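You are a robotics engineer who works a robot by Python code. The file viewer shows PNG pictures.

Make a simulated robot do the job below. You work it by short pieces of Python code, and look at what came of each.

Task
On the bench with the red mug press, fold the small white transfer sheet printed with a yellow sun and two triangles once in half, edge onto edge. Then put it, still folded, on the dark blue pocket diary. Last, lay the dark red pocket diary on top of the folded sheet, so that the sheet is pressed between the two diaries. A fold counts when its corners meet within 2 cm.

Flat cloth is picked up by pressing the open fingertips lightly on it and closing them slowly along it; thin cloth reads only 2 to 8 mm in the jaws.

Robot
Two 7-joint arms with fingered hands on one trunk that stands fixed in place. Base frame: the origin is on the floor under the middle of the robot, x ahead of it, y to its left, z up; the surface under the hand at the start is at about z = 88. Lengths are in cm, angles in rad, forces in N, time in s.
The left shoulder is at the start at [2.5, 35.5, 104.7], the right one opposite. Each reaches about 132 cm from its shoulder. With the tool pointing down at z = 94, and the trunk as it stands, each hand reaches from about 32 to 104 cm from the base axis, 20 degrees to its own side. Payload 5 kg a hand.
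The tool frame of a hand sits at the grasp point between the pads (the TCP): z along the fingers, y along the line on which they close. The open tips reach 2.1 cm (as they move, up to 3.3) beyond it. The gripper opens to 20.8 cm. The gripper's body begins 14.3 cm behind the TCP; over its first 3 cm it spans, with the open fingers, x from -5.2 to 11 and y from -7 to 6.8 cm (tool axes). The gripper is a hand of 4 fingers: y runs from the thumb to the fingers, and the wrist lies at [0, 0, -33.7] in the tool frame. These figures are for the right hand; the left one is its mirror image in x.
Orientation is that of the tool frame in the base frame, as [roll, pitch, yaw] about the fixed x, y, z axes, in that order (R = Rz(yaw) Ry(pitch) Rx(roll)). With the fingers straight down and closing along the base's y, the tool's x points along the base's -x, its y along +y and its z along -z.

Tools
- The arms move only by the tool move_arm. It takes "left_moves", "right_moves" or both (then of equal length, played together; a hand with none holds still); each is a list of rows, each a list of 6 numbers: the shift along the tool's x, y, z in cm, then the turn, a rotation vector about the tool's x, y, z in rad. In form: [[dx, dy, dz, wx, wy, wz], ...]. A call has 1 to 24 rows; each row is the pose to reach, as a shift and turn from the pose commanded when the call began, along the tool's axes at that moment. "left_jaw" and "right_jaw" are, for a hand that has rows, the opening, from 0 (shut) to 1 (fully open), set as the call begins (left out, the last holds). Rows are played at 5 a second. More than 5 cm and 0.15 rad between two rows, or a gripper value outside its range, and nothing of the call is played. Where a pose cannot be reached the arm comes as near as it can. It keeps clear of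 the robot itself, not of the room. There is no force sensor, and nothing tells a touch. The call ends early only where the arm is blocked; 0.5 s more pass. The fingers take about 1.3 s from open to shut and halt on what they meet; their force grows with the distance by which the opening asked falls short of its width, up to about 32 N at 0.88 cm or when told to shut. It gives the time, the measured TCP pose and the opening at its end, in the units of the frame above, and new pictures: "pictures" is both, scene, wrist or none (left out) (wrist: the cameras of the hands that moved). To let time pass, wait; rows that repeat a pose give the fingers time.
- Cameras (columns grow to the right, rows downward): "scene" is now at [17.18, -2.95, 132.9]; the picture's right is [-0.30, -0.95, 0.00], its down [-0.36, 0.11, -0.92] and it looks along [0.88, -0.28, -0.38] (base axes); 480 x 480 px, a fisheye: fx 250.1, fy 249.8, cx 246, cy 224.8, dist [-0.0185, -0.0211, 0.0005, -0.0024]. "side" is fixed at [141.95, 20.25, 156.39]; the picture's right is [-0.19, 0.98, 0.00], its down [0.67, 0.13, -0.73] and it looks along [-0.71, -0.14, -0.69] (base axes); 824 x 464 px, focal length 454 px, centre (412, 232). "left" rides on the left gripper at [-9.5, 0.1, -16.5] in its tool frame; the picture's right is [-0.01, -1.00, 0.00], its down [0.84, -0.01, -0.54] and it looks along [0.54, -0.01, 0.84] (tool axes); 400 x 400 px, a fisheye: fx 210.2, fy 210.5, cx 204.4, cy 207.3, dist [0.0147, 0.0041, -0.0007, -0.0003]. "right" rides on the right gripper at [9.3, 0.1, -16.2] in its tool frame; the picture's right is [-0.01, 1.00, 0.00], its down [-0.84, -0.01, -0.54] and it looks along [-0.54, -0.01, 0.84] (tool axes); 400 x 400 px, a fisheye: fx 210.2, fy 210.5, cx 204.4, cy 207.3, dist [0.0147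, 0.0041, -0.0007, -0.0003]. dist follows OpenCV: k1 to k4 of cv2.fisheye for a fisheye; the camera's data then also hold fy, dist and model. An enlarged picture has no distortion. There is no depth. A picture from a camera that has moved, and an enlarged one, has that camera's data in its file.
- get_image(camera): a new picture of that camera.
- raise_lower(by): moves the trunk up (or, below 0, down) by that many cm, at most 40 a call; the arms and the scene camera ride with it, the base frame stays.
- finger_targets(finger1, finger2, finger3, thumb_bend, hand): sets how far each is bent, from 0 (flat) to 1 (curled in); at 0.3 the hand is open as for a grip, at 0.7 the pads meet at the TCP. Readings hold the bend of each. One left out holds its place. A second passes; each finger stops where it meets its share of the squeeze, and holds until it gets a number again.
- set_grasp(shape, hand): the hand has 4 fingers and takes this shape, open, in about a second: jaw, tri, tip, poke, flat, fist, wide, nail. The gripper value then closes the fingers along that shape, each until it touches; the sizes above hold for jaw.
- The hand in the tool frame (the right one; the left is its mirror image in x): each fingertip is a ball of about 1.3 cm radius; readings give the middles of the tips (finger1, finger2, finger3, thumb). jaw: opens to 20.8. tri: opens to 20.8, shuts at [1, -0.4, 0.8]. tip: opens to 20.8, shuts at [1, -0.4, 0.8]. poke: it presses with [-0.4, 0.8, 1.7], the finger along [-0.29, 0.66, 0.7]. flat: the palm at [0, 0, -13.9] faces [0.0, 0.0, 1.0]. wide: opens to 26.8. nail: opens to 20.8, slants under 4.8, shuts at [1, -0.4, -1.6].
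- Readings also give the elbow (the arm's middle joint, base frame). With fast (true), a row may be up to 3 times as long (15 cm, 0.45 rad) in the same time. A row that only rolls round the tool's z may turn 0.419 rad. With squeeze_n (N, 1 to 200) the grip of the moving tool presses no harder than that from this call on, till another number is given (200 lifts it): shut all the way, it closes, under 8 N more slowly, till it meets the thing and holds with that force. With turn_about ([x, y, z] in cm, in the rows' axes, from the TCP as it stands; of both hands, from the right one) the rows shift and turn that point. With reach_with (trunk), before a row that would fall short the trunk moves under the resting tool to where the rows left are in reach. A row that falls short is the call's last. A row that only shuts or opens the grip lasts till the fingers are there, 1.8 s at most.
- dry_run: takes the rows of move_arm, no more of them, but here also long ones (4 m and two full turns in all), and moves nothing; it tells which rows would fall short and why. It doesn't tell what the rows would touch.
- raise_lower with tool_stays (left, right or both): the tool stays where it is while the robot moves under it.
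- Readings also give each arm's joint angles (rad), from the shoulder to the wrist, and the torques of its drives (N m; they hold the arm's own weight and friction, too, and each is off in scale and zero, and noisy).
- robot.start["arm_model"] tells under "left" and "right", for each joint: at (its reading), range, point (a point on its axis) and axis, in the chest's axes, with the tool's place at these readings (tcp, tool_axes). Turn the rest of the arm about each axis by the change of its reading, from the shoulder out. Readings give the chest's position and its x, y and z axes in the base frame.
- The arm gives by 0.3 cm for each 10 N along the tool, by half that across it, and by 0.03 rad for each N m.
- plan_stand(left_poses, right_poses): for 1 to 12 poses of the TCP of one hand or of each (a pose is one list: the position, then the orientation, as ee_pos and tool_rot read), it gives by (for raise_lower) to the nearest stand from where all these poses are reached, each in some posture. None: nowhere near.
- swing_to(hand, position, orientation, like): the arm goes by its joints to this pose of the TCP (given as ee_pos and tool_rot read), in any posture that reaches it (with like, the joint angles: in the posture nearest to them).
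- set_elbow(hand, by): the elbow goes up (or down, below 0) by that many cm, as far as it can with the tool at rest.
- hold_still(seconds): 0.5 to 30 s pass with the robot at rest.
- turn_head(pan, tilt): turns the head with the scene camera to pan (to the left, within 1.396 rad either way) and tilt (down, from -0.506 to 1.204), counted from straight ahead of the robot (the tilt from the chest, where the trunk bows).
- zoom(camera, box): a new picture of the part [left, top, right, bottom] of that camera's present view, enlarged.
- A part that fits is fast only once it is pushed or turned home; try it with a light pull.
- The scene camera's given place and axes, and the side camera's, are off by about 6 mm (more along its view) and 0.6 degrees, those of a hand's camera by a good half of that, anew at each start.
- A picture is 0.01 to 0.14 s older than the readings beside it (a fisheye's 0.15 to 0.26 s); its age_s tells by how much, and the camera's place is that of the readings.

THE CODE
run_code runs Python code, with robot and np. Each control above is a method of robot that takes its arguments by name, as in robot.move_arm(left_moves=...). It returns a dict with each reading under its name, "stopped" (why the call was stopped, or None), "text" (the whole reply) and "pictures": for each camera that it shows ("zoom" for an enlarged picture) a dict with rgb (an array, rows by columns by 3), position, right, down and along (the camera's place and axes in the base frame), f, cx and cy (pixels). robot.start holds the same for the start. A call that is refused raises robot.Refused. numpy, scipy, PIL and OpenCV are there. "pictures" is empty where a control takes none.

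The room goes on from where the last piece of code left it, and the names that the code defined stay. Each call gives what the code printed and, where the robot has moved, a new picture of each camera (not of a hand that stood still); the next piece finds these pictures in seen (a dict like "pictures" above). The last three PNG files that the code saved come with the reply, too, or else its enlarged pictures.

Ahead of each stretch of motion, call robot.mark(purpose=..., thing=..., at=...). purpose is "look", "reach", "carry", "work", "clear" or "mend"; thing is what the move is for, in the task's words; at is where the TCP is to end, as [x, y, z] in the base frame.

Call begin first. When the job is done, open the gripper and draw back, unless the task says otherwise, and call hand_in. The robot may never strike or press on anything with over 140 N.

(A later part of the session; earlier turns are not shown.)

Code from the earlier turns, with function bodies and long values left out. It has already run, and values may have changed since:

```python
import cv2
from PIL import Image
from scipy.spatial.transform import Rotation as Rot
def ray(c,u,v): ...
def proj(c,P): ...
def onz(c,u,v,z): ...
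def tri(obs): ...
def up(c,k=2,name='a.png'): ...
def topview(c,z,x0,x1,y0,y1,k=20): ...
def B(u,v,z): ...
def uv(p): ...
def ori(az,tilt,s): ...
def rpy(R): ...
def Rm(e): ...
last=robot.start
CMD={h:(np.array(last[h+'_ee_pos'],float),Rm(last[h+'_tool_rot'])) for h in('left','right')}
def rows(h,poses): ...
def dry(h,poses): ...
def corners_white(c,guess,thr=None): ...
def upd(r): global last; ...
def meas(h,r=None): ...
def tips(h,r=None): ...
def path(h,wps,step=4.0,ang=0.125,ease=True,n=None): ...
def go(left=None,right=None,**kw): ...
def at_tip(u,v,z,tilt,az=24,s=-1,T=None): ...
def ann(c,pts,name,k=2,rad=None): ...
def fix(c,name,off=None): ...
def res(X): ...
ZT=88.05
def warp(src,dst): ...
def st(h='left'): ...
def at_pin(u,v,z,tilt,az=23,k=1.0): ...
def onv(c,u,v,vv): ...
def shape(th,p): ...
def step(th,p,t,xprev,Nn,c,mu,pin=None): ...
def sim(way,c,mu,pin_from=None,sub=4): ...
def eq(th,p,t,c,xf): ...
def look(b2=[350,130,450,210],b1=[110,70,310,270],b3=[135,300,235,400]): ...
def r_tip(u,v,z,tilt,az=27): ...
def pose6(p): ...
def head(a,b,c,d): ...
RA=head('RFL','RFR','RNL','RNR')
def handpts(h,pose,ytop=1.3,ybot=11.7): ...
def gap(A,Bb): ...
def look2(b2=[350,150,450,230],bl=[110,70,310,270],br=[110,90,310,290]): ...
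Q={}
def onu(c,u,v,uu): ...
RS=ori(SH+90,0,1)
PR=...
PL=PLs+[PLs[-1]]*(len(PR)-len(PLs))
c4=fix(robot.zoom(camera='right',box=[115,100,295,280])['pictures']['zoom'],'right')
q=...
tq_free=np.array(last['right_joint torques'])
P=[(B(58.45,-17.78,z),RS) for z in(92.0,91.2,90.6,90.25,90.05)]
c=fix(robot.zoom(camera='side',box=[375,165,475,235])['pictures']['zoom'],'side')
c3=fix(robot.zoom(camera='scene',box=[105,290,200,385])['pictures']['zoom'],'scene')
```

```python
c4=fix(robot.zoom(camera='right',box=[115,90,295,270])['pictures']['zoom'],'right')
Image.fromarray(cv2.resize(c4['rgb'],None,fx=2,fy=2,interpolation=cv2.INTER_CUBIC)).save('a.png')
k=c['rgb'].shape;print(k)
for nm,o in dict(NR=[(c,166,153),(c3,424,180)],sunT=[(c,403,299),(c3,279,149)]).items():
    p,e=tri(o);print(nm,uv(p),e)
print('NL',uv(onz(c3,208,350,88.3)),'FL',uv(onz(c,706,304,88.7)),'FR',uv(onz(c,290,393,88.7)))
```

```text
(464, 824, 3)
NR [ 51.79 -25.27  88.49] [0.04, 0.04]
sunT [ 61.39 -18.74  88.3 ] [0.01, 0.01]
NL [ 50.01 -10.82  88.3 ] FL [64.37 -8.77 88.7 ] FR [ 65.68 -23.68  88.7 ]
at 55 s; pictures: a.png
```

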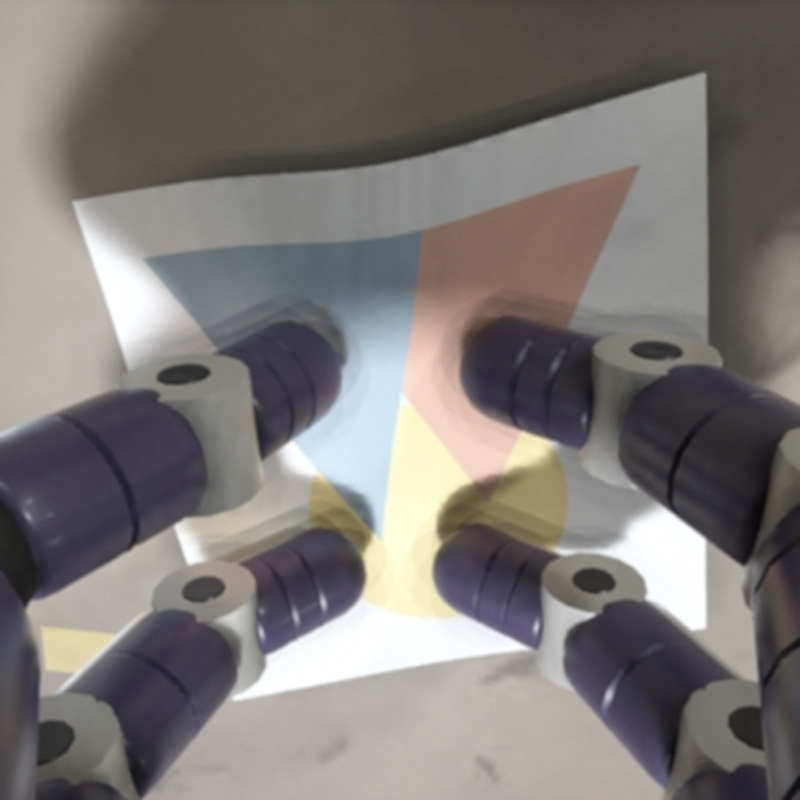

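```python
def rock(pose,deg,piv=np.array([2.9,0,0.83]),dz=0):
    p,R=pose;R2=R@Rot.from_euler('y',deg,degrees=True).as_matrix()
    return (p+R@piv-R2@piv+[0,0,dz],R2)
base=CMD['right']
r=go(right=[rock(base,-3),rock(base,-6,dz=0.03)],pictures='wrist');st('right');print(np.array(last['right_joint torques'])-tq_free)
def look3(b2=[375,165,475,235],b3=[105,290,200,385],b4=[115,90,295,270]):
    return (fix(robot.zoom(camera='side',box=b2)['pictures']['zoom'],'side'),fix(robot.zoom(camera='scene',box=b3)['pictures']['zoom'],'scene'),fix(robot.zoom(camera='right',box=b4)['pictures']['zoom'],'right'))
c,c3,c4=look3()
```

```text
right t 55.7 tcp uvz [ 58.43 -17.88  90.72] err [ 0.08 -0.1   0.34] rot err [-0.001, 0.007, -0.0] open 2.64
[0.64, 0.66, 0.66, 0.65] [[2.89, 2.76, 0.73], [-2.93, 2.26, 0.75], [-2.99, -2.36, 0.84], [2.87, -2.59, 0.8]] tq [48.7, 6.87, 20.76, -9.16, -0.51, -0.67, -0.27]
[[ 55.5  -15.25  89.72]
 [ 61.31 -15.48  90.27]
 [ 61.59 -20.09  90.17]
 [ 55.78 -20.6   89.64]]
[-6.82 -4.41 -2.94  0.69 -0.43 -0.54  0.32]
at 56 s; pictures: scene, right, side, 170_zoom.png, 171_zoom.png, 172_zoom.png
```

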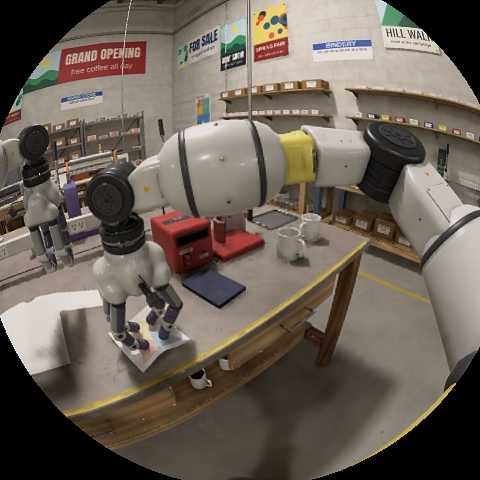

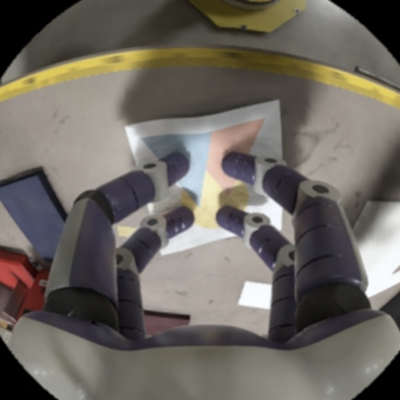

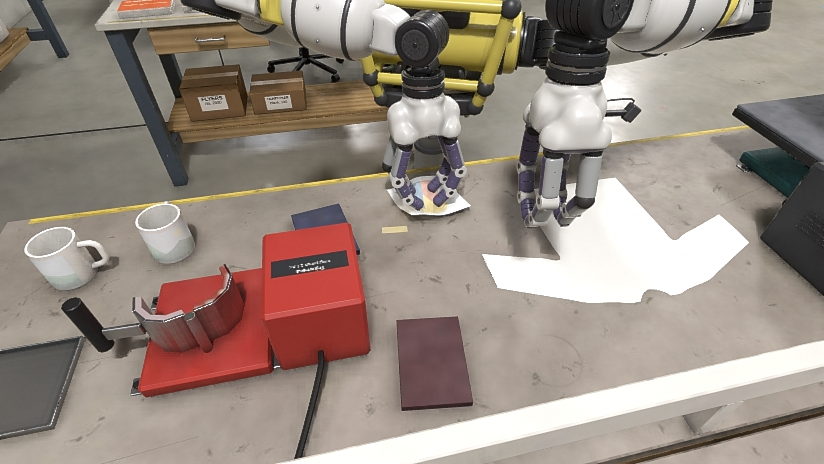

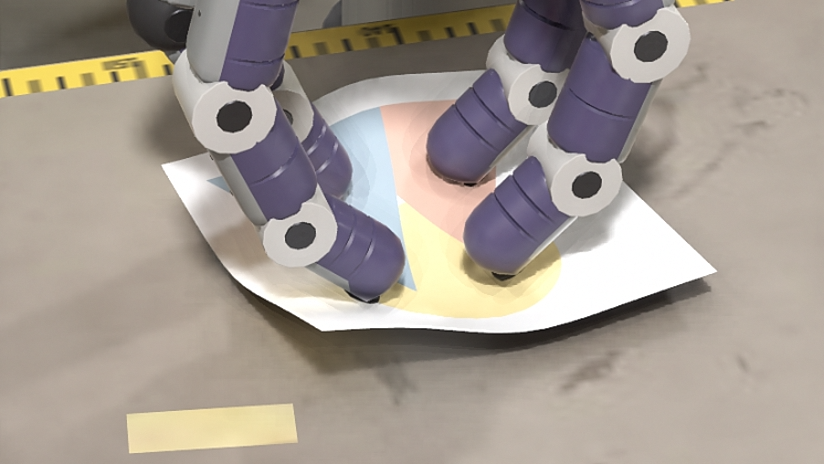

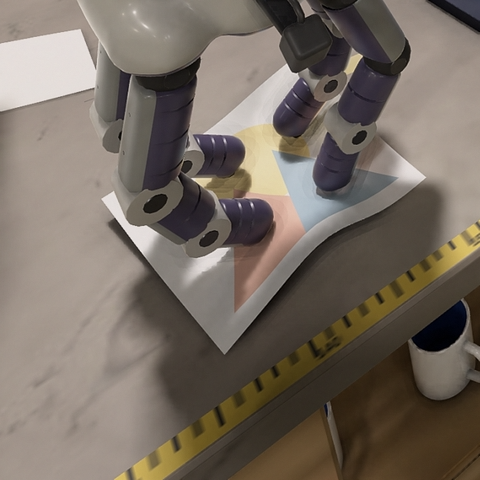

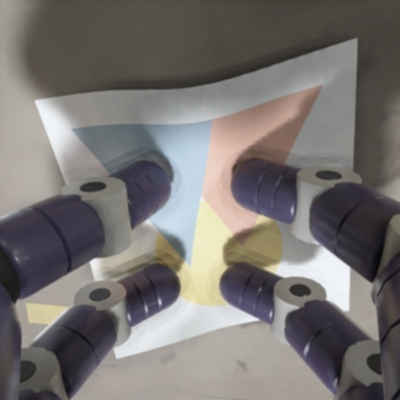

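```python
robot.mark(purpose='mend',thing='let the cupped transfer sheet flatten again',at=[float(x) for x in B(58.45,-17.78,91.3)])
r=go(right=[rock(base,-4,dz=0.1),rock(base,-2,dz=0.4),rock(base,0,dz=0.9),rock(base,0,dz=1.2)],right_jaw=0.25,squeeze_n=200,pictures='wrist');st('right')
c,c3,c4=look3()
```

```text
right t 57.1 tcp uvz [ 58.49 -17.78  91.18] err [ 0.04  0.   -0.07] rot err [-0.003, -0.002, 0.004] open 5.36
[0.6, 0.6, 0.6, 0.6] [[2.96, 3.92, 0.8], [-2.93, 3.87, 0.8], [-2.96, -3.94, 0.79], [2.94, -3.97, 0.87]] tq [57.76, 9.83, 23.49, -9.3, 0.12, 0.02, -0.26]
[[ 55.33 -14.01  90.37]
 [ 61.22 -13.76  90.37]
 [ 61.64 -21.56  90.4 ]
 [ 55.75 -21.89  90.32]]
at 57 s; pictures: scene, right, side, 175_zoom.png, 176_zoom.png, 177_zoom.png
```

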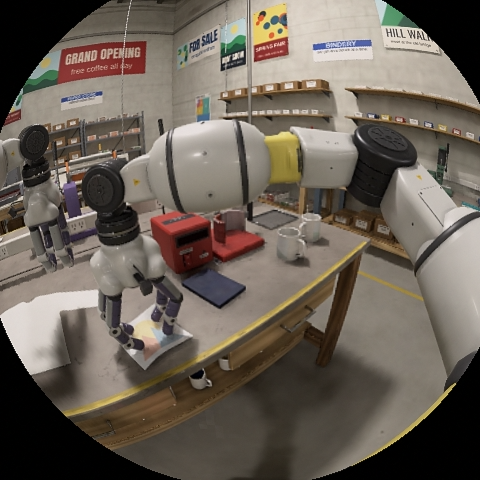

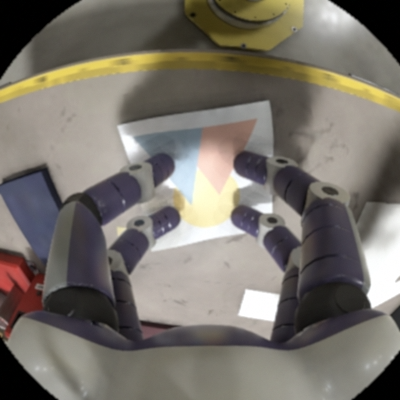

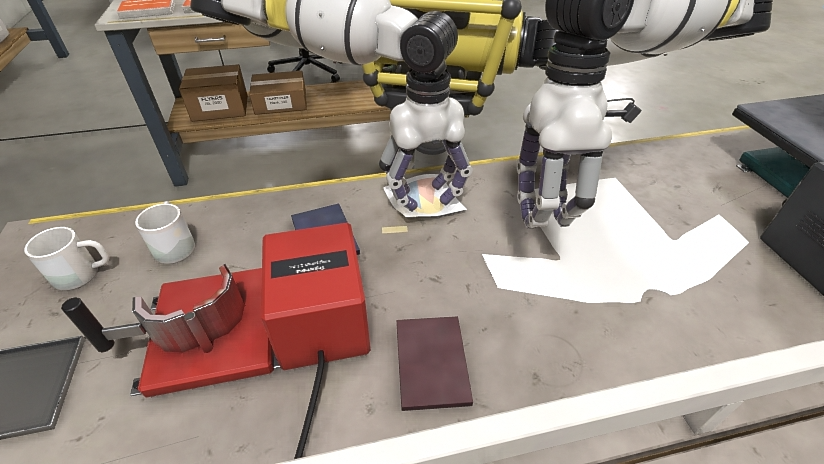

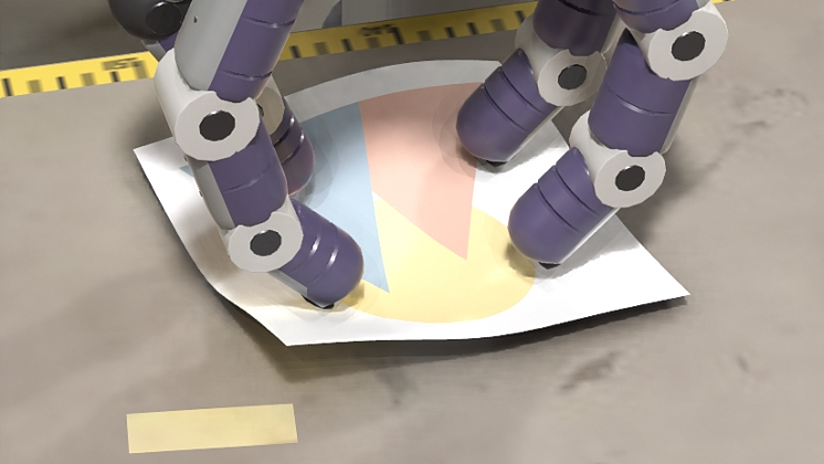

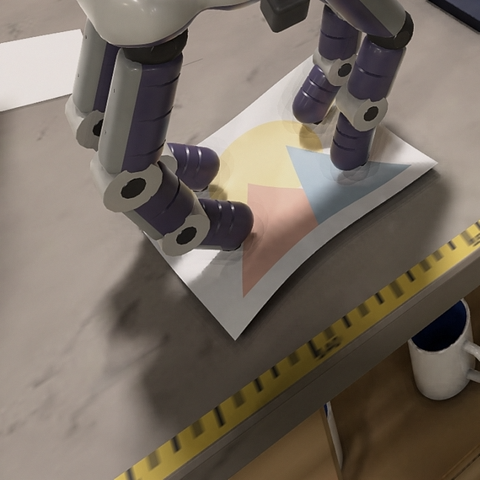

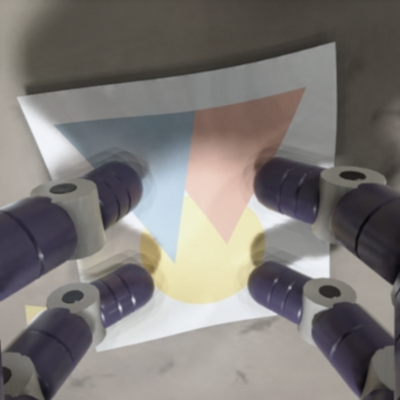

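```python
r=go(right=[rock(base,0,dz=d) for d in(1.8,2.8,3.8,4.4)],pictures='wrist');st('right')
c,c3,c4=look3()
```

```text
right t 58.3 tcp uvz [ 58.59 -17.65  94.52] err [0.14 0.13 0.07] rot err [-0.001, -0.003, 0.004] open 5.36
[0.6, 0.6, 0.6, 0.6] [[2.96, 3.92, 0.8], [-2.93, 3.87, 0.8], [-2.96, -3.94, 0.79], [2.94, -3.97, 0.87]] tq [56.0, 10.58, 23.23, -9.63, -0.01, -0.01, -0.14]
[[ 55.43 -13.88  93.7 ]
 [ 61.32 -13.63  93.72]
 [ 61.75 -21.43  93.75]
 [ 55.86 -21.76  93.65]]
at 58 s; pictures: scene, right, side, 180_zoom.png, 181_zoom.png, 182_zoom.png
```

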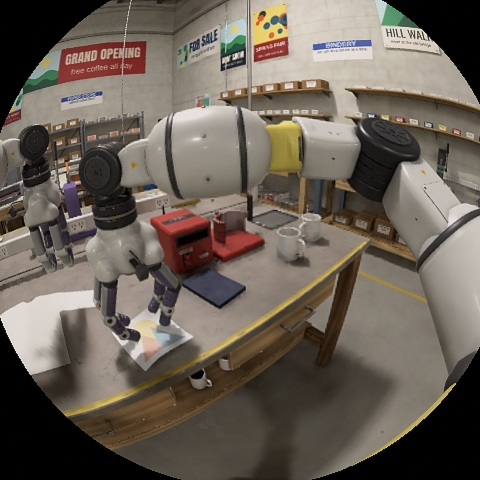

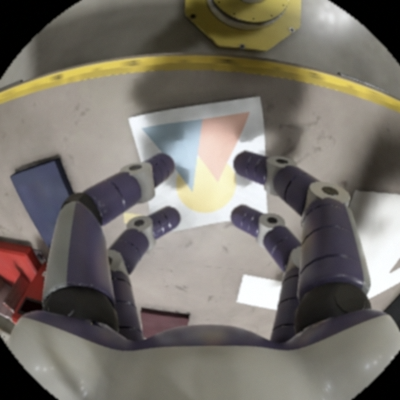

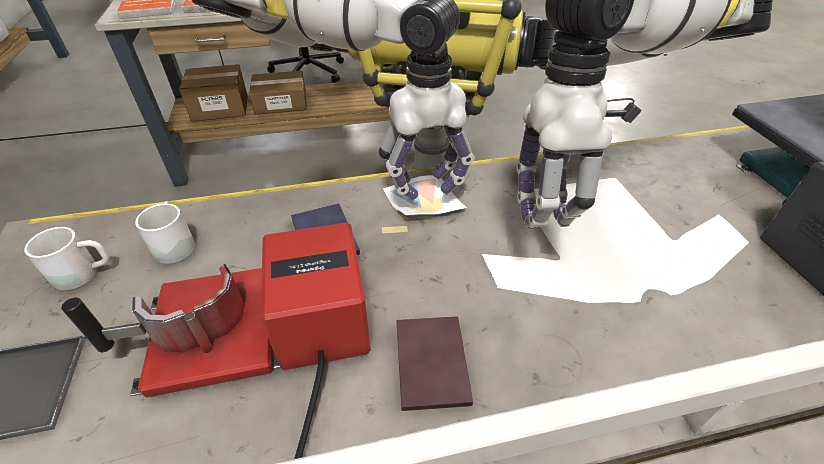

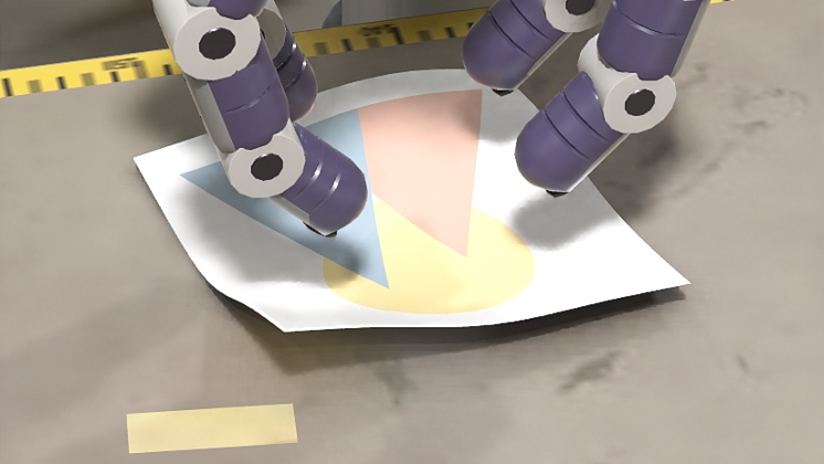

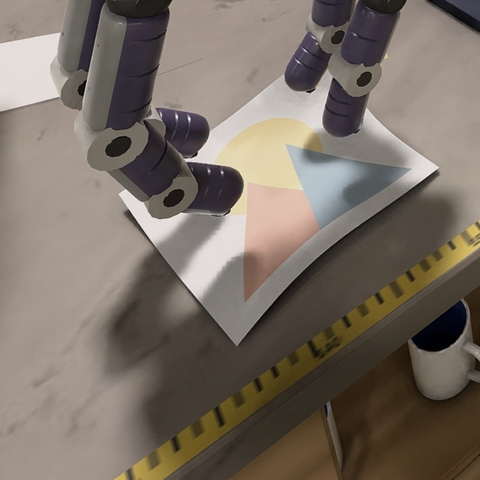

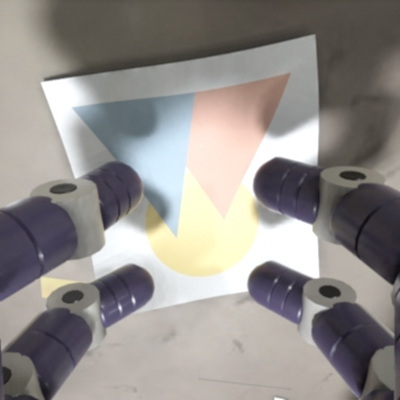

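```python
for k,o in dict(NR=[(c,134,158),(c3,439,172),(c4,41,82)],NL=[(c3,237,346),(c4,315,35)],FL=[(c,691,284),(c3,119,194)],FR=[(c,285,331),(c3,300,68)],
   pinkL=[(c3,245,303),(c4,290,73),(c,482,90)],blueR=[(c3,411,170),(c4,72,107),(c,180,175)],base=[(c3,318,229),(c4,195,93),(c,358,108)],blueT=[(c,388,289),(c3,286,144),(c4,177,237)],pinkT=[(c,467,256),(c4,224,219)]).items():
    p,e=tri(o);Q[k]=uv(p);print(k,uv(p),e)
a=robot.zoom(camera='left',box=[130,255,230,355])
b=robot.zoom(camera='side',box=[380,178,430,222])
d=robot.zoom(camera='scene',box=[140,305,198,363])
```

```text
NR [ 52.   -26.46  88.46] [0.15, 0.23, 0.26]
NL [ 49.48 -11.98  87.99] [0.16, 0.16]
FL [63.85 -9.21 89.24] [0.03, 0.03]
FR [ 65.27 -22.96  90.94] [0.77, 0.77]
pinkL [ 51.13 -13.14  88.81] [0.15, 0.2, 0.09]
blueR [ 53.32 -25.    88.5 ] [0.14, 0.17, 0.12]
base [ 52.21 -18.12  89.6 ] [0.1, 0.15, 0.11]
blueT [ 61.29 -19.15  88.71] [0.12, 0.16, 0.24]
pinkT [ 60.04 -16.01  88.66] [0.1, 0.1]
at 58 s; pictures: 184_zoom.png, 185_zoom.png, 186_zoom.png
```

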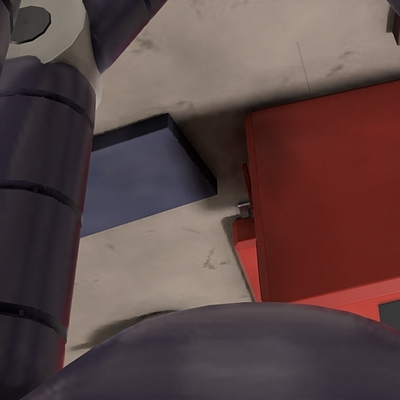

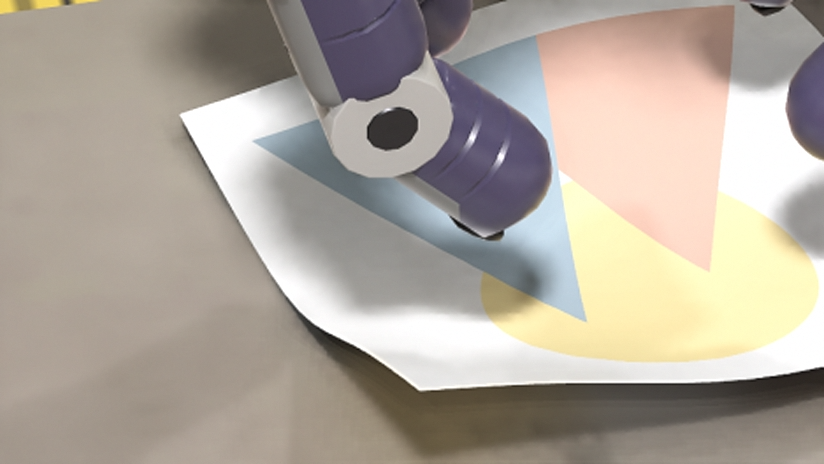

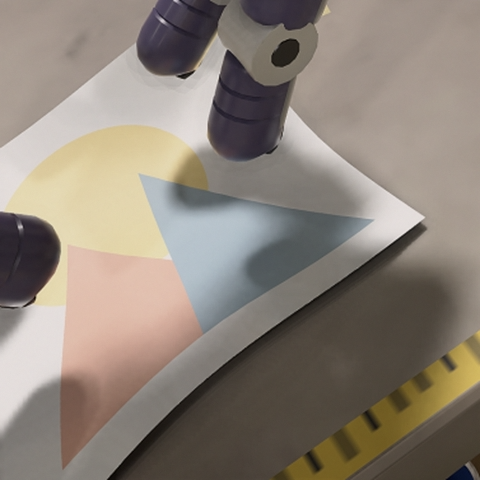

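```python
robot.mark(purpose='mend',thing='press the warped transfer sheet flat',at=[float(x) for x in B(57.6,-17.9,90.0)])
RS2=ori(24+9+90,0,1)
P=path('right',[(B(57.6,-17.9,92.4),ori(24+8+90,0,1)),(B(57.5,-17.9,89.95),RS2)],n=7)
r=go(right=P,right_jaw=0.06,pictures='wrist');st('right');print(np.array(last['right_joint torques'])-tq_free)
c,c3,c4=look3()
```

```text
right t 60.2 tcp uvz [ 57.56 -17.87  90.23] err [0.06 0.03 0.28] rot err [-0.001, 0.004, -0.0] open 1.25
[0.69, 0.68, 0.68, 0.68] [[2.83, 1.75, 0.79], [-2.87, 1.72, 0.82], [-2.86, -1.83, 0.85], [2.83, -1.69, 0.71]] tq [52.03, 8.26, 20.23, -8.12, -0.14, 0.12, -0.42]
[[ 54.49 -16.58  89.45]
 [ 60.12 -15.72  89.4 ]
 [ 60.67 -19.23  89.37]
 [ 55.02 -19.98  89.53]]
[-3.49 -3.02 -3.47  1.73 -0.06  0.25  0.17]
at 60 s; pictures: scene, right, side, 188_zoom.png, 189_zoom.png, 190_zoom.png
```

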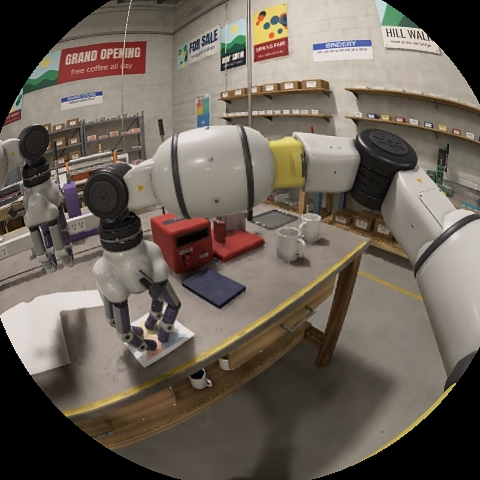

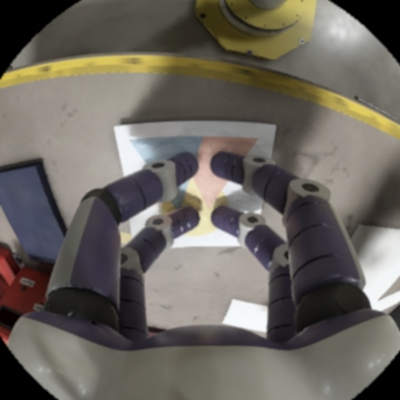

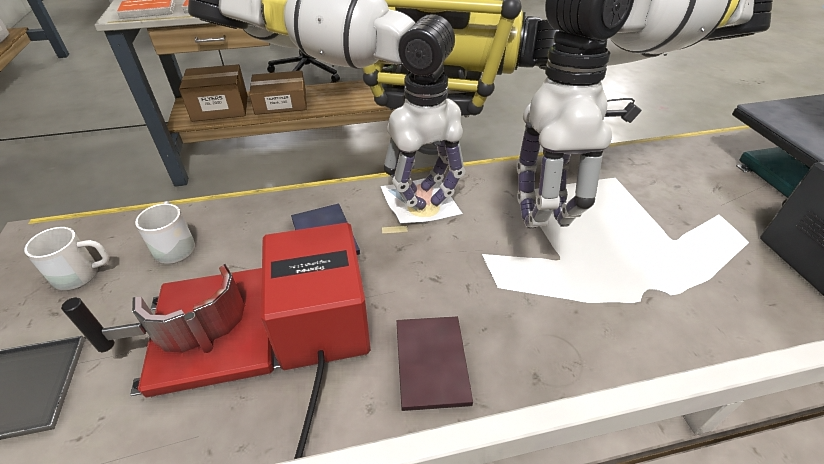

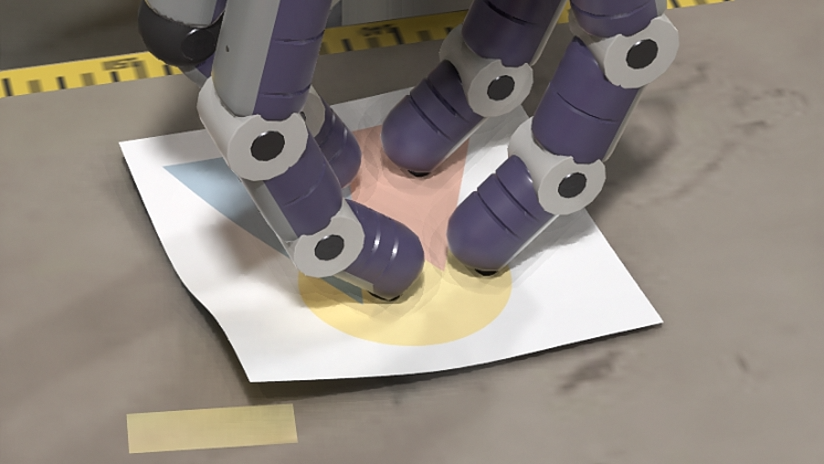

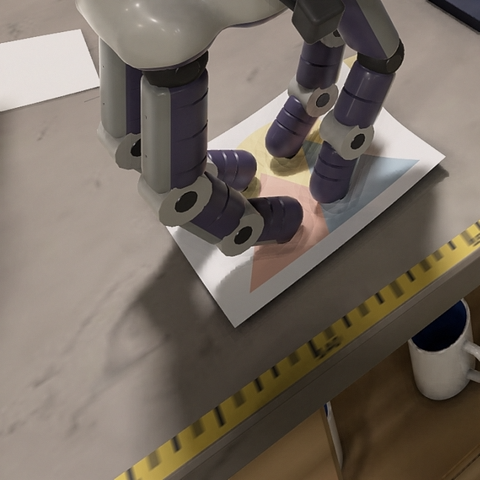

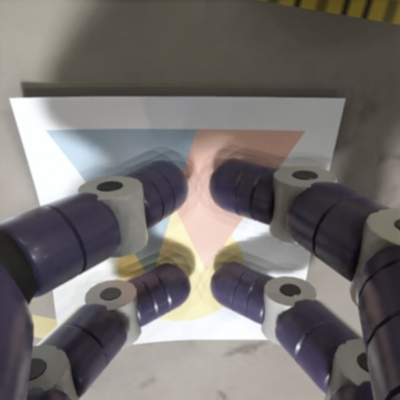

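```python
for k,o in dict(NR=[(c,118,142),(c3,445,157),(c4,9,98)],NL=[(c3,235,328),(c4,346,99)]).items():
    p,e=tri(o);Q[k]=uv(p);print(k,uv(p),e)
print('FL',uv(onz(c,664,322,88.5)),'FR',uv(onz(c,249,382,89.2)))
d=Q['NL']-Q['NR'];print('near edge heading',np.degrees(np.arctan2(-d[0],d[1])),(Q['NL']+Q['NR'])/2)
PIN0=np.array([0,0,0.83])
def pin(u,v,z,tilt,az=24): 
    R=ori(az,tilt,-1);return (B(u,v,z)-R@PIN0,R)
for vv in(-17,-20,-23):
    P=[(B(70,-8,104),ori(24,10,-1)),pin(45,vv+2,98,30),pin(42,vv+2,91.5,45),pin(44.2,vv+2,89,45),pin(42.5,vv+2,92,25),pin(42.5,vv+2,94,-5),pin(46,vv+2,94,-51),pin(48,vv+2,90.7,-44)]
    print(vv,'L',dry('left',P)['text'].split('\n')[0])
    for t in(41,45,48):
        P=[(B(50,-30,100),ori(-40,5,-1)),(B(48,-34,101),ori(10,20,-1)),r_tip(45,vv-3,96,t-4,24),r_tip(45.3,vv-.9,89.7,t,24)]
        print(vv,t,'R',dry('right',P)['text'].split('\n')[0][:150])
```

```text
NR [ 51.98 -26.99  89.32] [0.13, 0.13, 0.19]
NL [ 50.13 -12.17  88.62] [0.18, 0.18]
FL [ 64.74 -10.37  88.5 ] FR [ 65.38 -25.01  89.2 ]
near edge heading 7.142788330700555 [ 51.06 -19.58  88.97]
-17 L left hand would fall short: row 2, 3, 4, 5, 6, 7, 8 (row 2: the arm would meet the other arm; short by 22.7 cm and 0.297 rad; another posture of the arm reaches the last pose; with reach_with the robot looks for a place from which the rows are in reach)
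-17 41 R every row is in reach
-17 45 R right hand would fall short: row 4 (row 4: joint 4 at its end (1 is at the shoulder); short by 1.9 cm and 0.017 rad; the last pose is in reach with th
-17 48 R right hand would fall short: row 4 (row 4: joint 4 at its end (1 is at the shoulder); short by 5.2 cm and 0.052 rad; the last pose is in reach with th
-20 L left hand would fall short: row 2, 3, 4, 5, 6, 7, 8 (row 2: the arm would meet the other arm; short by 24.8 cm and 0.314 rad; another posture of the arm reaches the last pose; with reach_with the robot looks for a place from which the rows are in reach)
-20 41 R every row is in reach
-20 45 R right hand would fall short: row 4 (row 4: joint 4 at its end (1 is at the shoulder); short by 4.1 cm and 0.052 rad; the last pose is in reach with th
-20 48 R right hand would fall short: row 4 (row 4: joint 4 at its end (1 is at the shoulder); short by 6.7 cm and 0.07 rad; the last pose is in reach with the
-23 L left hand would fall short: row 2, 3, 4, 5, 6, 7, 8 (row 2: the arm would meet the other arm; short by 26.3 cm and 0.314 rad; another posture of the arm reaches the last pose; with reach_with the robot looks for a place from which the rows are in reach)
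-23 41 R right hand would fall short: row 4 (row 4: joint 4 at its end (1 is at the shoulder); short by 1.2 cm and 0.017 rad; the last pose is in reach with th
-23 45 R right hand would fall short: row 4 (row 4: joint 4 at its end (1 is at the shoulder); short by 5.5 cm and 0.052 rad; the last pose is in reach with th
-23 48 R right hand would fall short: row 3, 4 (row 3: joint 4 at its end (1 is at the shoulder); short by 0.6 cm and 0.035 rad; the last pose is in reach with
at 60 s; pictures: scene, side
```

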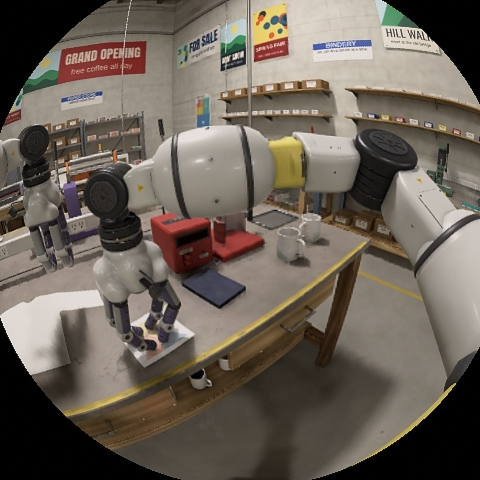

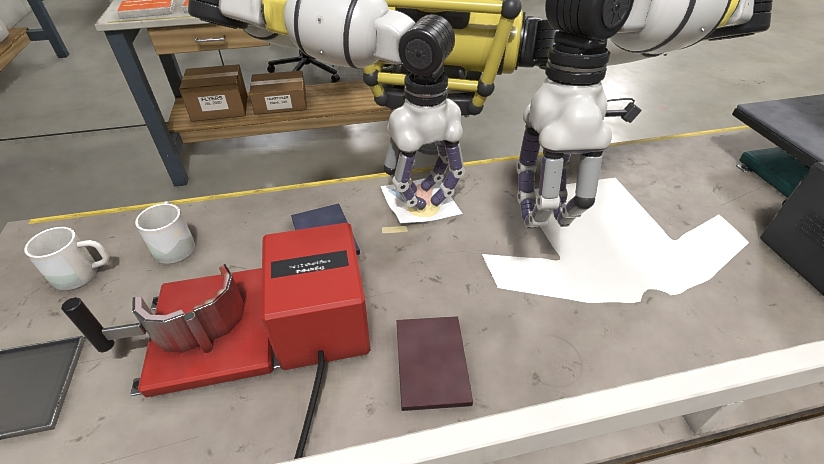

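```python
RW=(B(52,-46,103),ori(5,14,-1))
for vv in(-17.5,-19,-20.5):
    PLx=[CMD['left'],CMD['left'],(B(66,-10,103),ori(22,15,-1)),pin(45,vv+2,98,30),pin(42,vv+2,91.5,45),pin(44.2,vv+2,89,45),pin(42.5,vv+2,92,25),pin(42.0,vv+2,94,-5),pin(46,vv+2,94,-51),pin(48,vv+2,90.7,-44),pin(48,vv+2,90.7,-44),pin(48,vv+2,90.7,-44)]
    PRx=[(B(50,-22,98),ori(-50,3,-1)),RW]+[RW]*8+[r_tip(44,vv-3,96,38,24),r_tip(45.3,vv-.9,89.7,41,24)]
    print(vv,[l for l in robot.dry_run(left_moves=rows('left',PLx),right_moves=rows('right',PRx))['text'].split('\n') if 'fingertips' not in l])
```

```text
-17.5 ['every row is in reach']
-19 ['every row is in reach']
-20.5 ['every row is in reach']
at 60 s; pictures: scene, side
```

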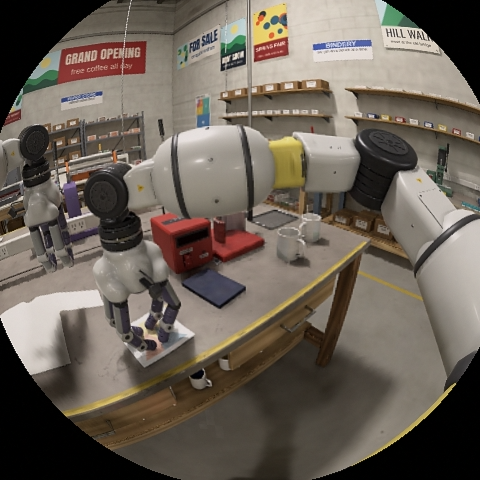

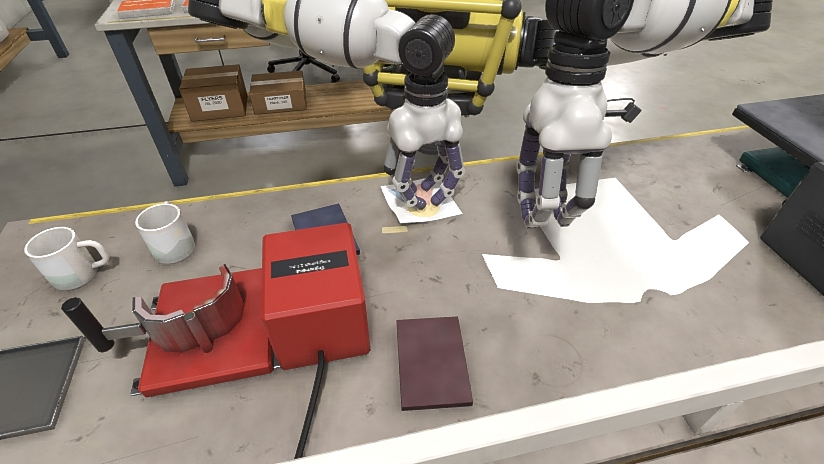

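```python
robot.mark(purpose='mend',thing='slide the transfer sheet to overhang the bench edge',at=[float(x) for x in B(48.5,-17.9,90.0)])
RS3=ori(24+2+90,0,1)
P=path('right',[(B(48.5,-17.9,89.97),RS3)],n=9)+[(B(48.5,-17.9,z),RS3) for z in(90.3,91.2,92.6,94.0)]
r=go(right=P,pictures='wrist');st('right')
c,c3,c4=look3(b2=[365,140,465,210],b3=[125,315,220,410])
```

```text
right t 63.5 tcp uvz [ 48.84 -18.09  93.96] err [ 0.34 -0.19 -0.04] rot err [0.003, -0.001, 0.006] open 1.22
[0.68, 0.68, 0.68, 0.68] [[2.96, 1.87, 0.74], [-2.88, 1.95, 0.77], [-2.86, -1.83, 0.85], [2.95, -1.84, 0.8]] tq [50.12, 8.81, 23.1, -10.85, 0.11, 0.14, -0.29]
[[ 45.8  -16.34  93.22]
 [ 51.64 -16.02  93.2 ]
 [ 51.77 -19.8   93.11]
 [ 45.96 -20.04  93.15]]
at 63 s; pictures: scene, right, side, 210_zoom.png, 211_zoom.png, 212_zoom.png
```

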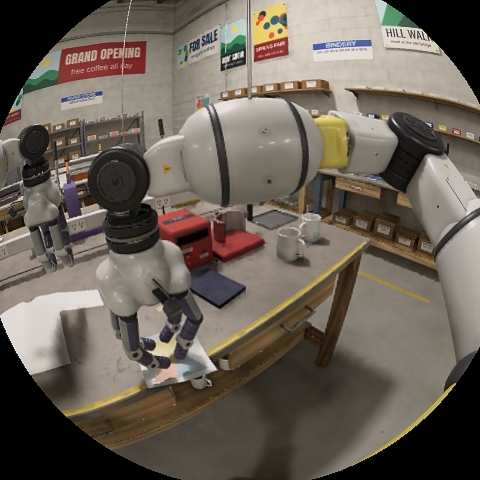

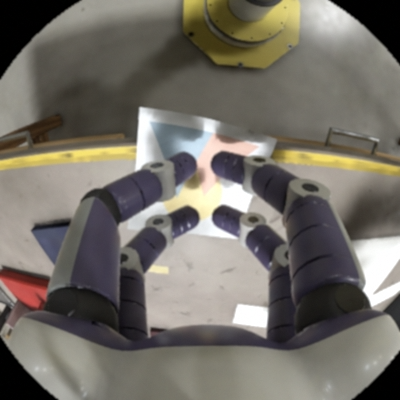

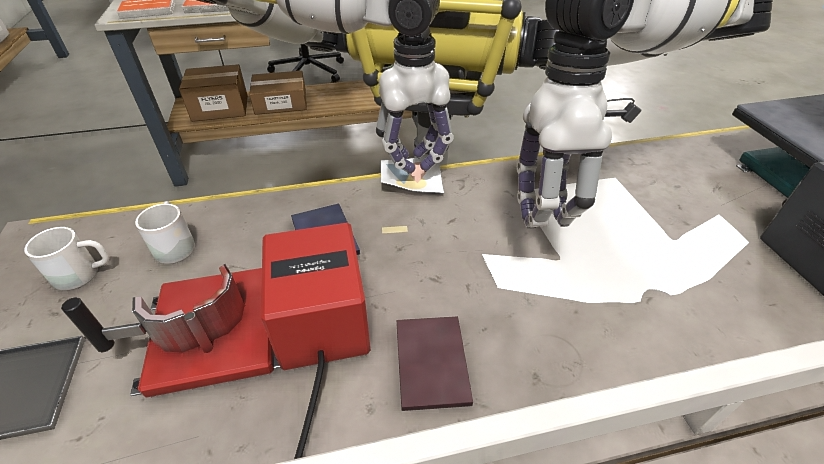

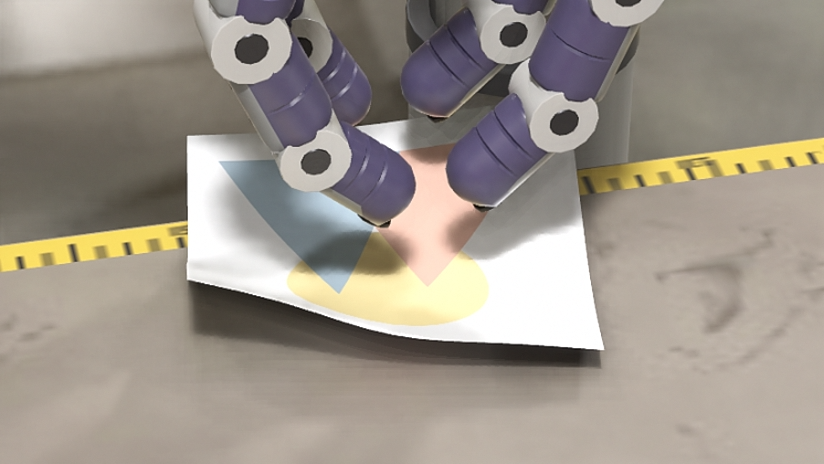

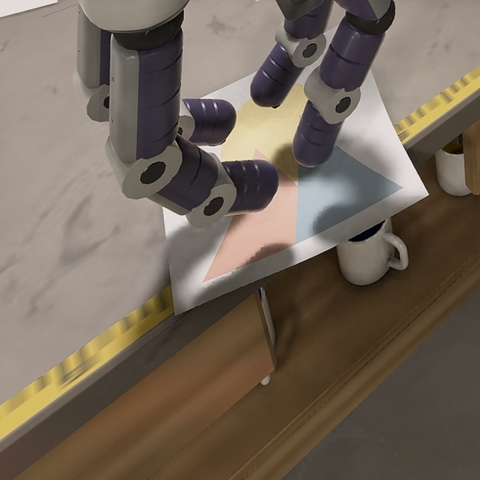

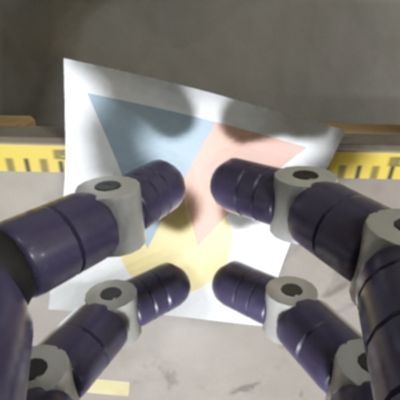

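```python
for k,o in dict(NR=[(c,187,136),(c3,430,195),(c4,63,58)],NL=[(c3,175,317),(c4,343,130)],FR=[(c,187,279),(c4,48,309)],
   pinkL=[(c3,204,282),(c4,305,148)],blueR=[(c3,403,187),(c4,89,94),(c,219,161)],base=[(c3,296,243),(c4,215,122)],blueT=[(c,339,293),(c4,148,248)],pinkT=[(c,428,287),(c4,201,245),(c3,257,148)]).items():
    p,e=tri(o);Q[k]=uv(p);print(k,uv(p),e)
for z in(88.2,88.7,89.2):print('FL',uv(onz(c,604,350,z)))
d=Q['NL']-Q['NR'];print('near edge heading',np.degrees(np.arctan2(-d[0],d[1])),(Q['NL']+Q['NR'])/2)
print('edge',[uv(onz(c4,*p,ZT)) for p in[(0,140),(60,140),(345,148),(400,150)]])
```

```text
NR [ 40.72 -25.02  88.92] [0.1, 0.2, 0.24]
NL [ 43.79 -10.42  89.94] [0.14, 0.14]
FR [ 54.4  -27.13  92.51] [0.12, 0.12]
pinkL [ 44.91 -12.18  89.41] [0.19, 0.19]
blueR [ 42.43 -24.02  88.76] [0.2, 0.26, 0.11]
base [ 43.92 -17.21  88.46] [0.15, 0.15]
blueT [ 51.9  -21.22  89.08] [0.12, 0.12]
pinkT [ 51.67 -17.86  88.63] [0.08, 0.3, 0.23]
FL [ 56.16 -12.44  88.2 ]
FL [ 56.76 -12.63  88.7 ]
FL [ 57.36 -12.83  89.2 ]
near edge heading -11.882204748653379 [ 42.26 -17.72  89.43]
edge [array([ 45.42, -29.59,  88.05]), array([ 45.33, -26.08,  88.05]), array([45.37, -9.25, 88.05]), array([45.4 , -5.94, 88.05])]
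at 63 s; pictures: none, as the robot has not moved
```

```python
hd=np.radians(-11.9);eu=np.array([np.cos(hd),np.sin(hd),0]);ev=np.array([-np.sin(hd),np.cos(hd),0])
E0=np.array([42.26,-17.72,0])-2.0*ev
def sc(a,z,t=45,b=0): 
    q=E0+a*eu+b*ev;return pin(q[0],q[1],z,t,24-11.9)
PRs=path('right',[(B(49.5,-22,98.5),ori(-56,2,-1)),(B(51,-36,102),ori(-25,8,-1)),RW],n=12)
PLs=path('left',[(B(72,-4,104),ori(RA,12,-1)),(B(54,-12,102),ori(14,24,-1)),sc(0.5,96,37),sc(-0.2,91.0,44)],n=20)
PL=[CMD['left']]*1+PLs;PR=PRs+[PRs[-1]]*(len(PL)-len(PRs))
print(len(PL),[round(gap(handpts('left',a,3,3),handpts('right',b,1.3,1.3)),1) for a,b in zip(PL,PR)])
PL2=PL+[sc(0.2,88.8),sc(2.66,88.8),sc(2.66,90.1)];PR2=PR+[PR[-1]]*3
print([l for l in robot.dry_run(left_moves=rows('left',PL2),right_moves=rows('right',PR2))['text'].split('\n')])
def steps(h,P):
    P=[CMD[h]]+P
    return round(max(np.linalg.norm(a[0]-b[0]) for a,b in zip(P,P[1:])),2),round(max(Rot.from_matrix(a[1].T@b[1]).magnitude() for a,b in zip(P,P[1:])),3)
print(steps('left',PL),steps('right',PR))
```

```text
21 [20.9, 19.8, 18.5, 17.5, 17.2, 17.3, 17.5, 18.0, 18.7, 19.6, 20.2, 19.9, 19.1, 18.6, 17.7, 16.6, 15.9, 15.4, 16.0, 16.9, 17.5]
['every row is in reach', 'left fingertips at the last pose, as now bent (base frame): [[47.4, 2.2, 89.4], [48.6, -3.5, 89.5], [50.0, -3.2, 90.9], [48.7, 2.6, 90.9]]', 'right fingertips at the last pose, as now bent (base frame): [[65.1, -23.8, 101.7], [64.5, -18.1, 101.7], [68.1, -17.7, 102.6], [68.7, -23.5, 102.6]]']
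(np.float64(3.45), 0.058) (np.float64(3.42), 0.123)
at 63 s; pictures: scene, side
```

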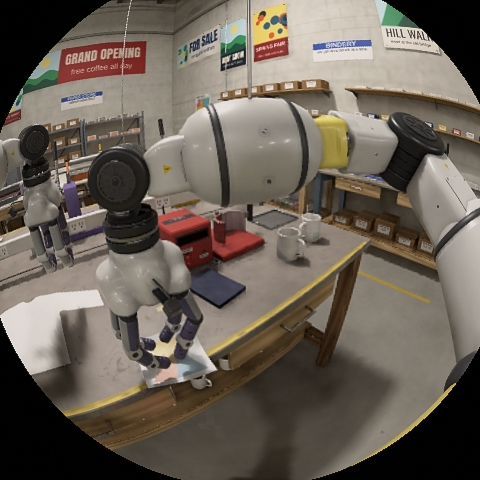

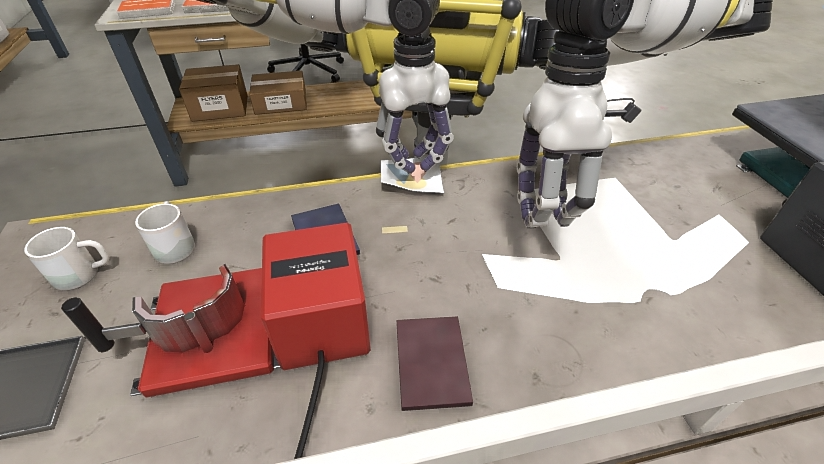

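```python
robot.mark(purpose='reach',thing='near edge of the small white transfer sheet',at=[float(x) for x in sc(2.66,90.1)[0]])
r=go(left=PL,right=PR,left_jaw=0.17,right_jaw=0.0,pictures='wrist');st('left');print(r['left_joint angles'])
def lookL(b2=[365,140,465,210],bl=[120,90,300,270]):
    return fix(robot.zoom(camera='side',box=b2)['pictures']['zoom'],'side'),fix(robot.zoom(camera='left',box=bl)['pictures']['zoom'],'left')
c,c2=lookL()
```

```text
left t 68.1 tcp uvz [ 41.03 -19.52  91.67] err [-0.06  0.    0.07] rot err [-0.0, -0.004, -0.001] open 3.51
right t 68.1 tcp uvz [ 52.23 -46.06 102.97] err [ 0.23 -0.06 -0.03] rot err [-0.001, -0.003, 0.002] open 0.01
[0.63, 0.63, 0.63, 0.63] [[-2.89, 3.02, 0.83], [2.86, 3.1, 0.94], [2.92, -3.05, 0.83], [-2.99, -2.94, 0.8]] tq [33.61, 13.27, 11.28, -10.06, -1.04, 2.12, 0.86]
[[ 40.08 -16.36  88.97]
 [ 38.9  -21.99  88.84]
 [ 43.13 -22.94  93.2 ]
 [ 44.26 -17.14  93.14]]
[2.473, -0.038, -1.773, 2.288, -1.513, 1.44, 2.452]
at 68 s; pictures: scene, right, left, side, 217_zoom.png, 218_zoom.png
```

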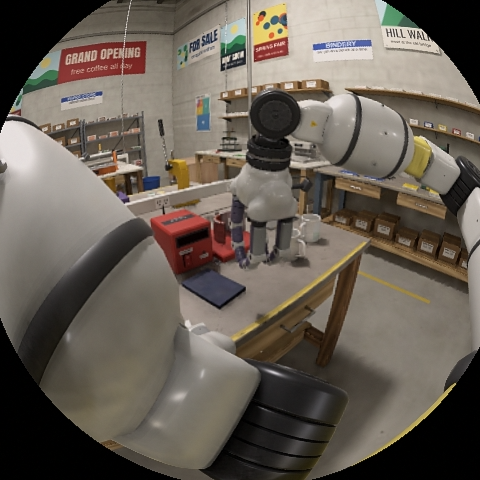

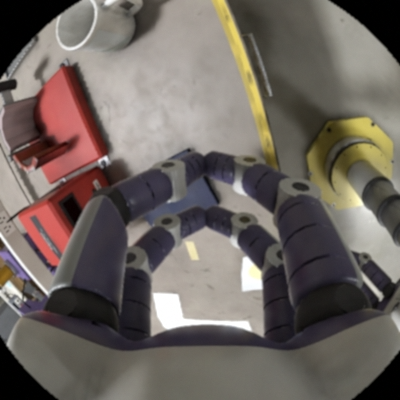

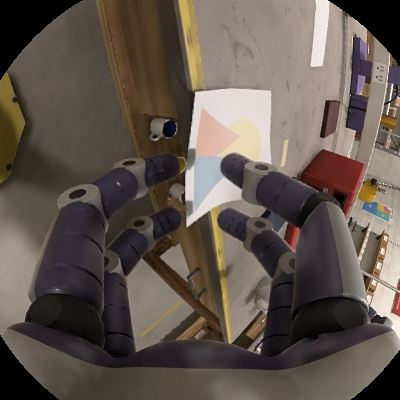

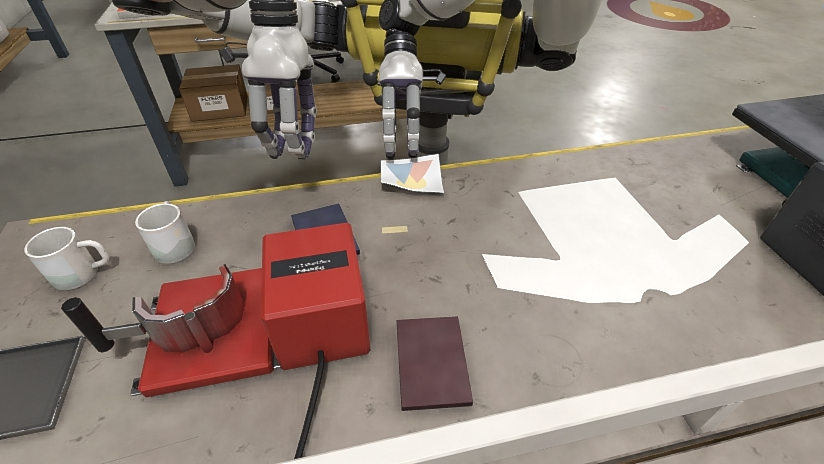

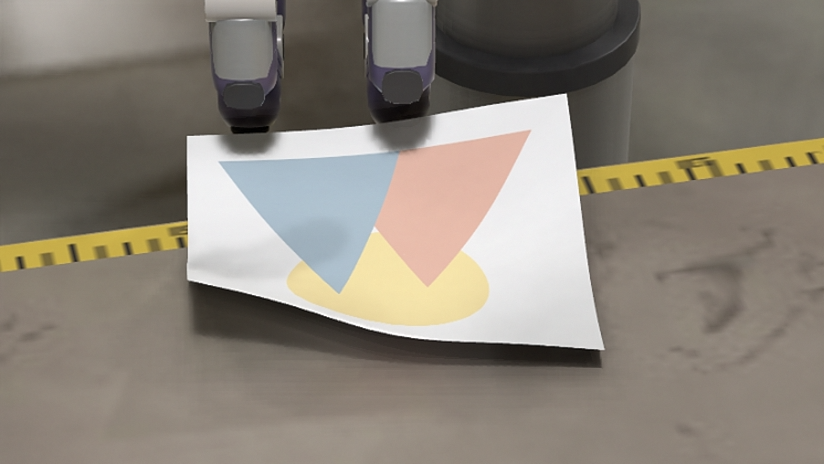

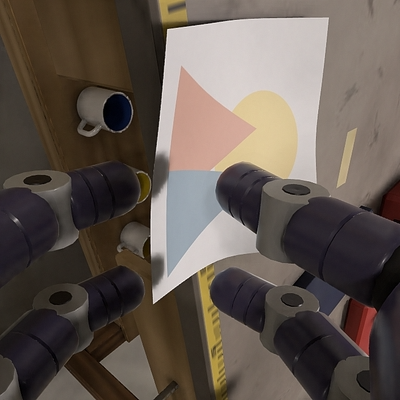

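```python
for k,o in dict(NR=[(c,187,136),(c2,153,305)],NL=[(c,567,93),(c2,168,28)],FL=[(c,604,350),(c2,329,17)],base=[(c,399,152),(c2,169,171)],pinkL=[(c,532,129),(c2,182,66)],blueR=[(c,219,161),(c2,168,280)]).items():
    p,e=tri(o);Q[k]=uv(p);q=Q[k]-E0;print(k,uv(p),e,'edge frame',round(q@eu,2),round(q@ev,2))
```

```text
NR [ 40.5  -25.03  88.92] [0.04, 0.04] edge frame -0.22 -5.52
NL [ 43.39 -10.46  90.64] [0.02, 0.02] edge frame -0.39 9.34
FL [ 57.81 -12.98  89.57] [0.01, 0.01] edge frame 14.23 9.85
base [ 43.53 -17.18  89.  ] [0.01, 0.01] edge frame 1.14 2.79
pinkL [ 44.51 -12.17  89.97] [0.01, 0.01] edge frame 1.06 7.9
blueR [ 42.14 -24.12  88.76] [0.11, 0.11] edge frame 1.2 -4.29
at 68 s; pictures: none, as the robot has not moved
```

```python
P=[sc(-0.2,90.0),sc(0.1,89.1),sc(1.0,88.9),sc(2.0,88.95),sc(2.4,89.3),sc(2.4,90.0),sc(2.4,90.3)]
r=go(left=P);st('left')
r=go(left=[CMD['left']],left_jaw=0.0,squeeze_n=14,pictures='wrist');st('left')
c,c2=lookL()
```

```text
left t 69.7 tcp uvz [ 43.59 -20.13  91.03] err [-0.03 -0.08  0.14] rot err [-0.002, 0.0, -0.003] open 3.51
[0.63, 0.63, 0.63, 0.63] [[-2.89, 3.02, 0.83], [2.86, 2.98, 0.89], [2.92, -3.05, 0.83], [-2.99, -2.94, 0.8]] tq [35.17, 11.5, 11.82, -10.5, -1.3, 2.25, 0.91]
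[[ 42.68 -16.98  88.3 ]
 [ 41.54 -22.62  88.3 ]
 [ 45.66 -23.56  92.6 ]
 [ 46.81 -17.76  92.54]]
left t 71.5 tcp uvz [ 43.57 -20.12  91.  ] err [-0.05 -0.07  0.11] rot err [-0.002, -0.003, -0.001] open 0.0
[0.69, 0.69, 0.69, 0.7] [[-2.93, 1.38, 1.0], [2.87, 1.15, 1.08], [2.92, -1.3, 1.06], [-3.04, -1.07, 0.98]] tq [35.62, 12.11, 12.2, -9.96, -1.43, 2.16, 0.87]
[[ 43.92 -17.21  89.31]
 [ 42.93 -22.92  89.43]
 [ 44.6  -23.32  91.18]
 [ 45.62 -17.45  91.06]]
at 72 s; pictures: scene, left, side, 222_zoom.png, 223_zoom.png
```

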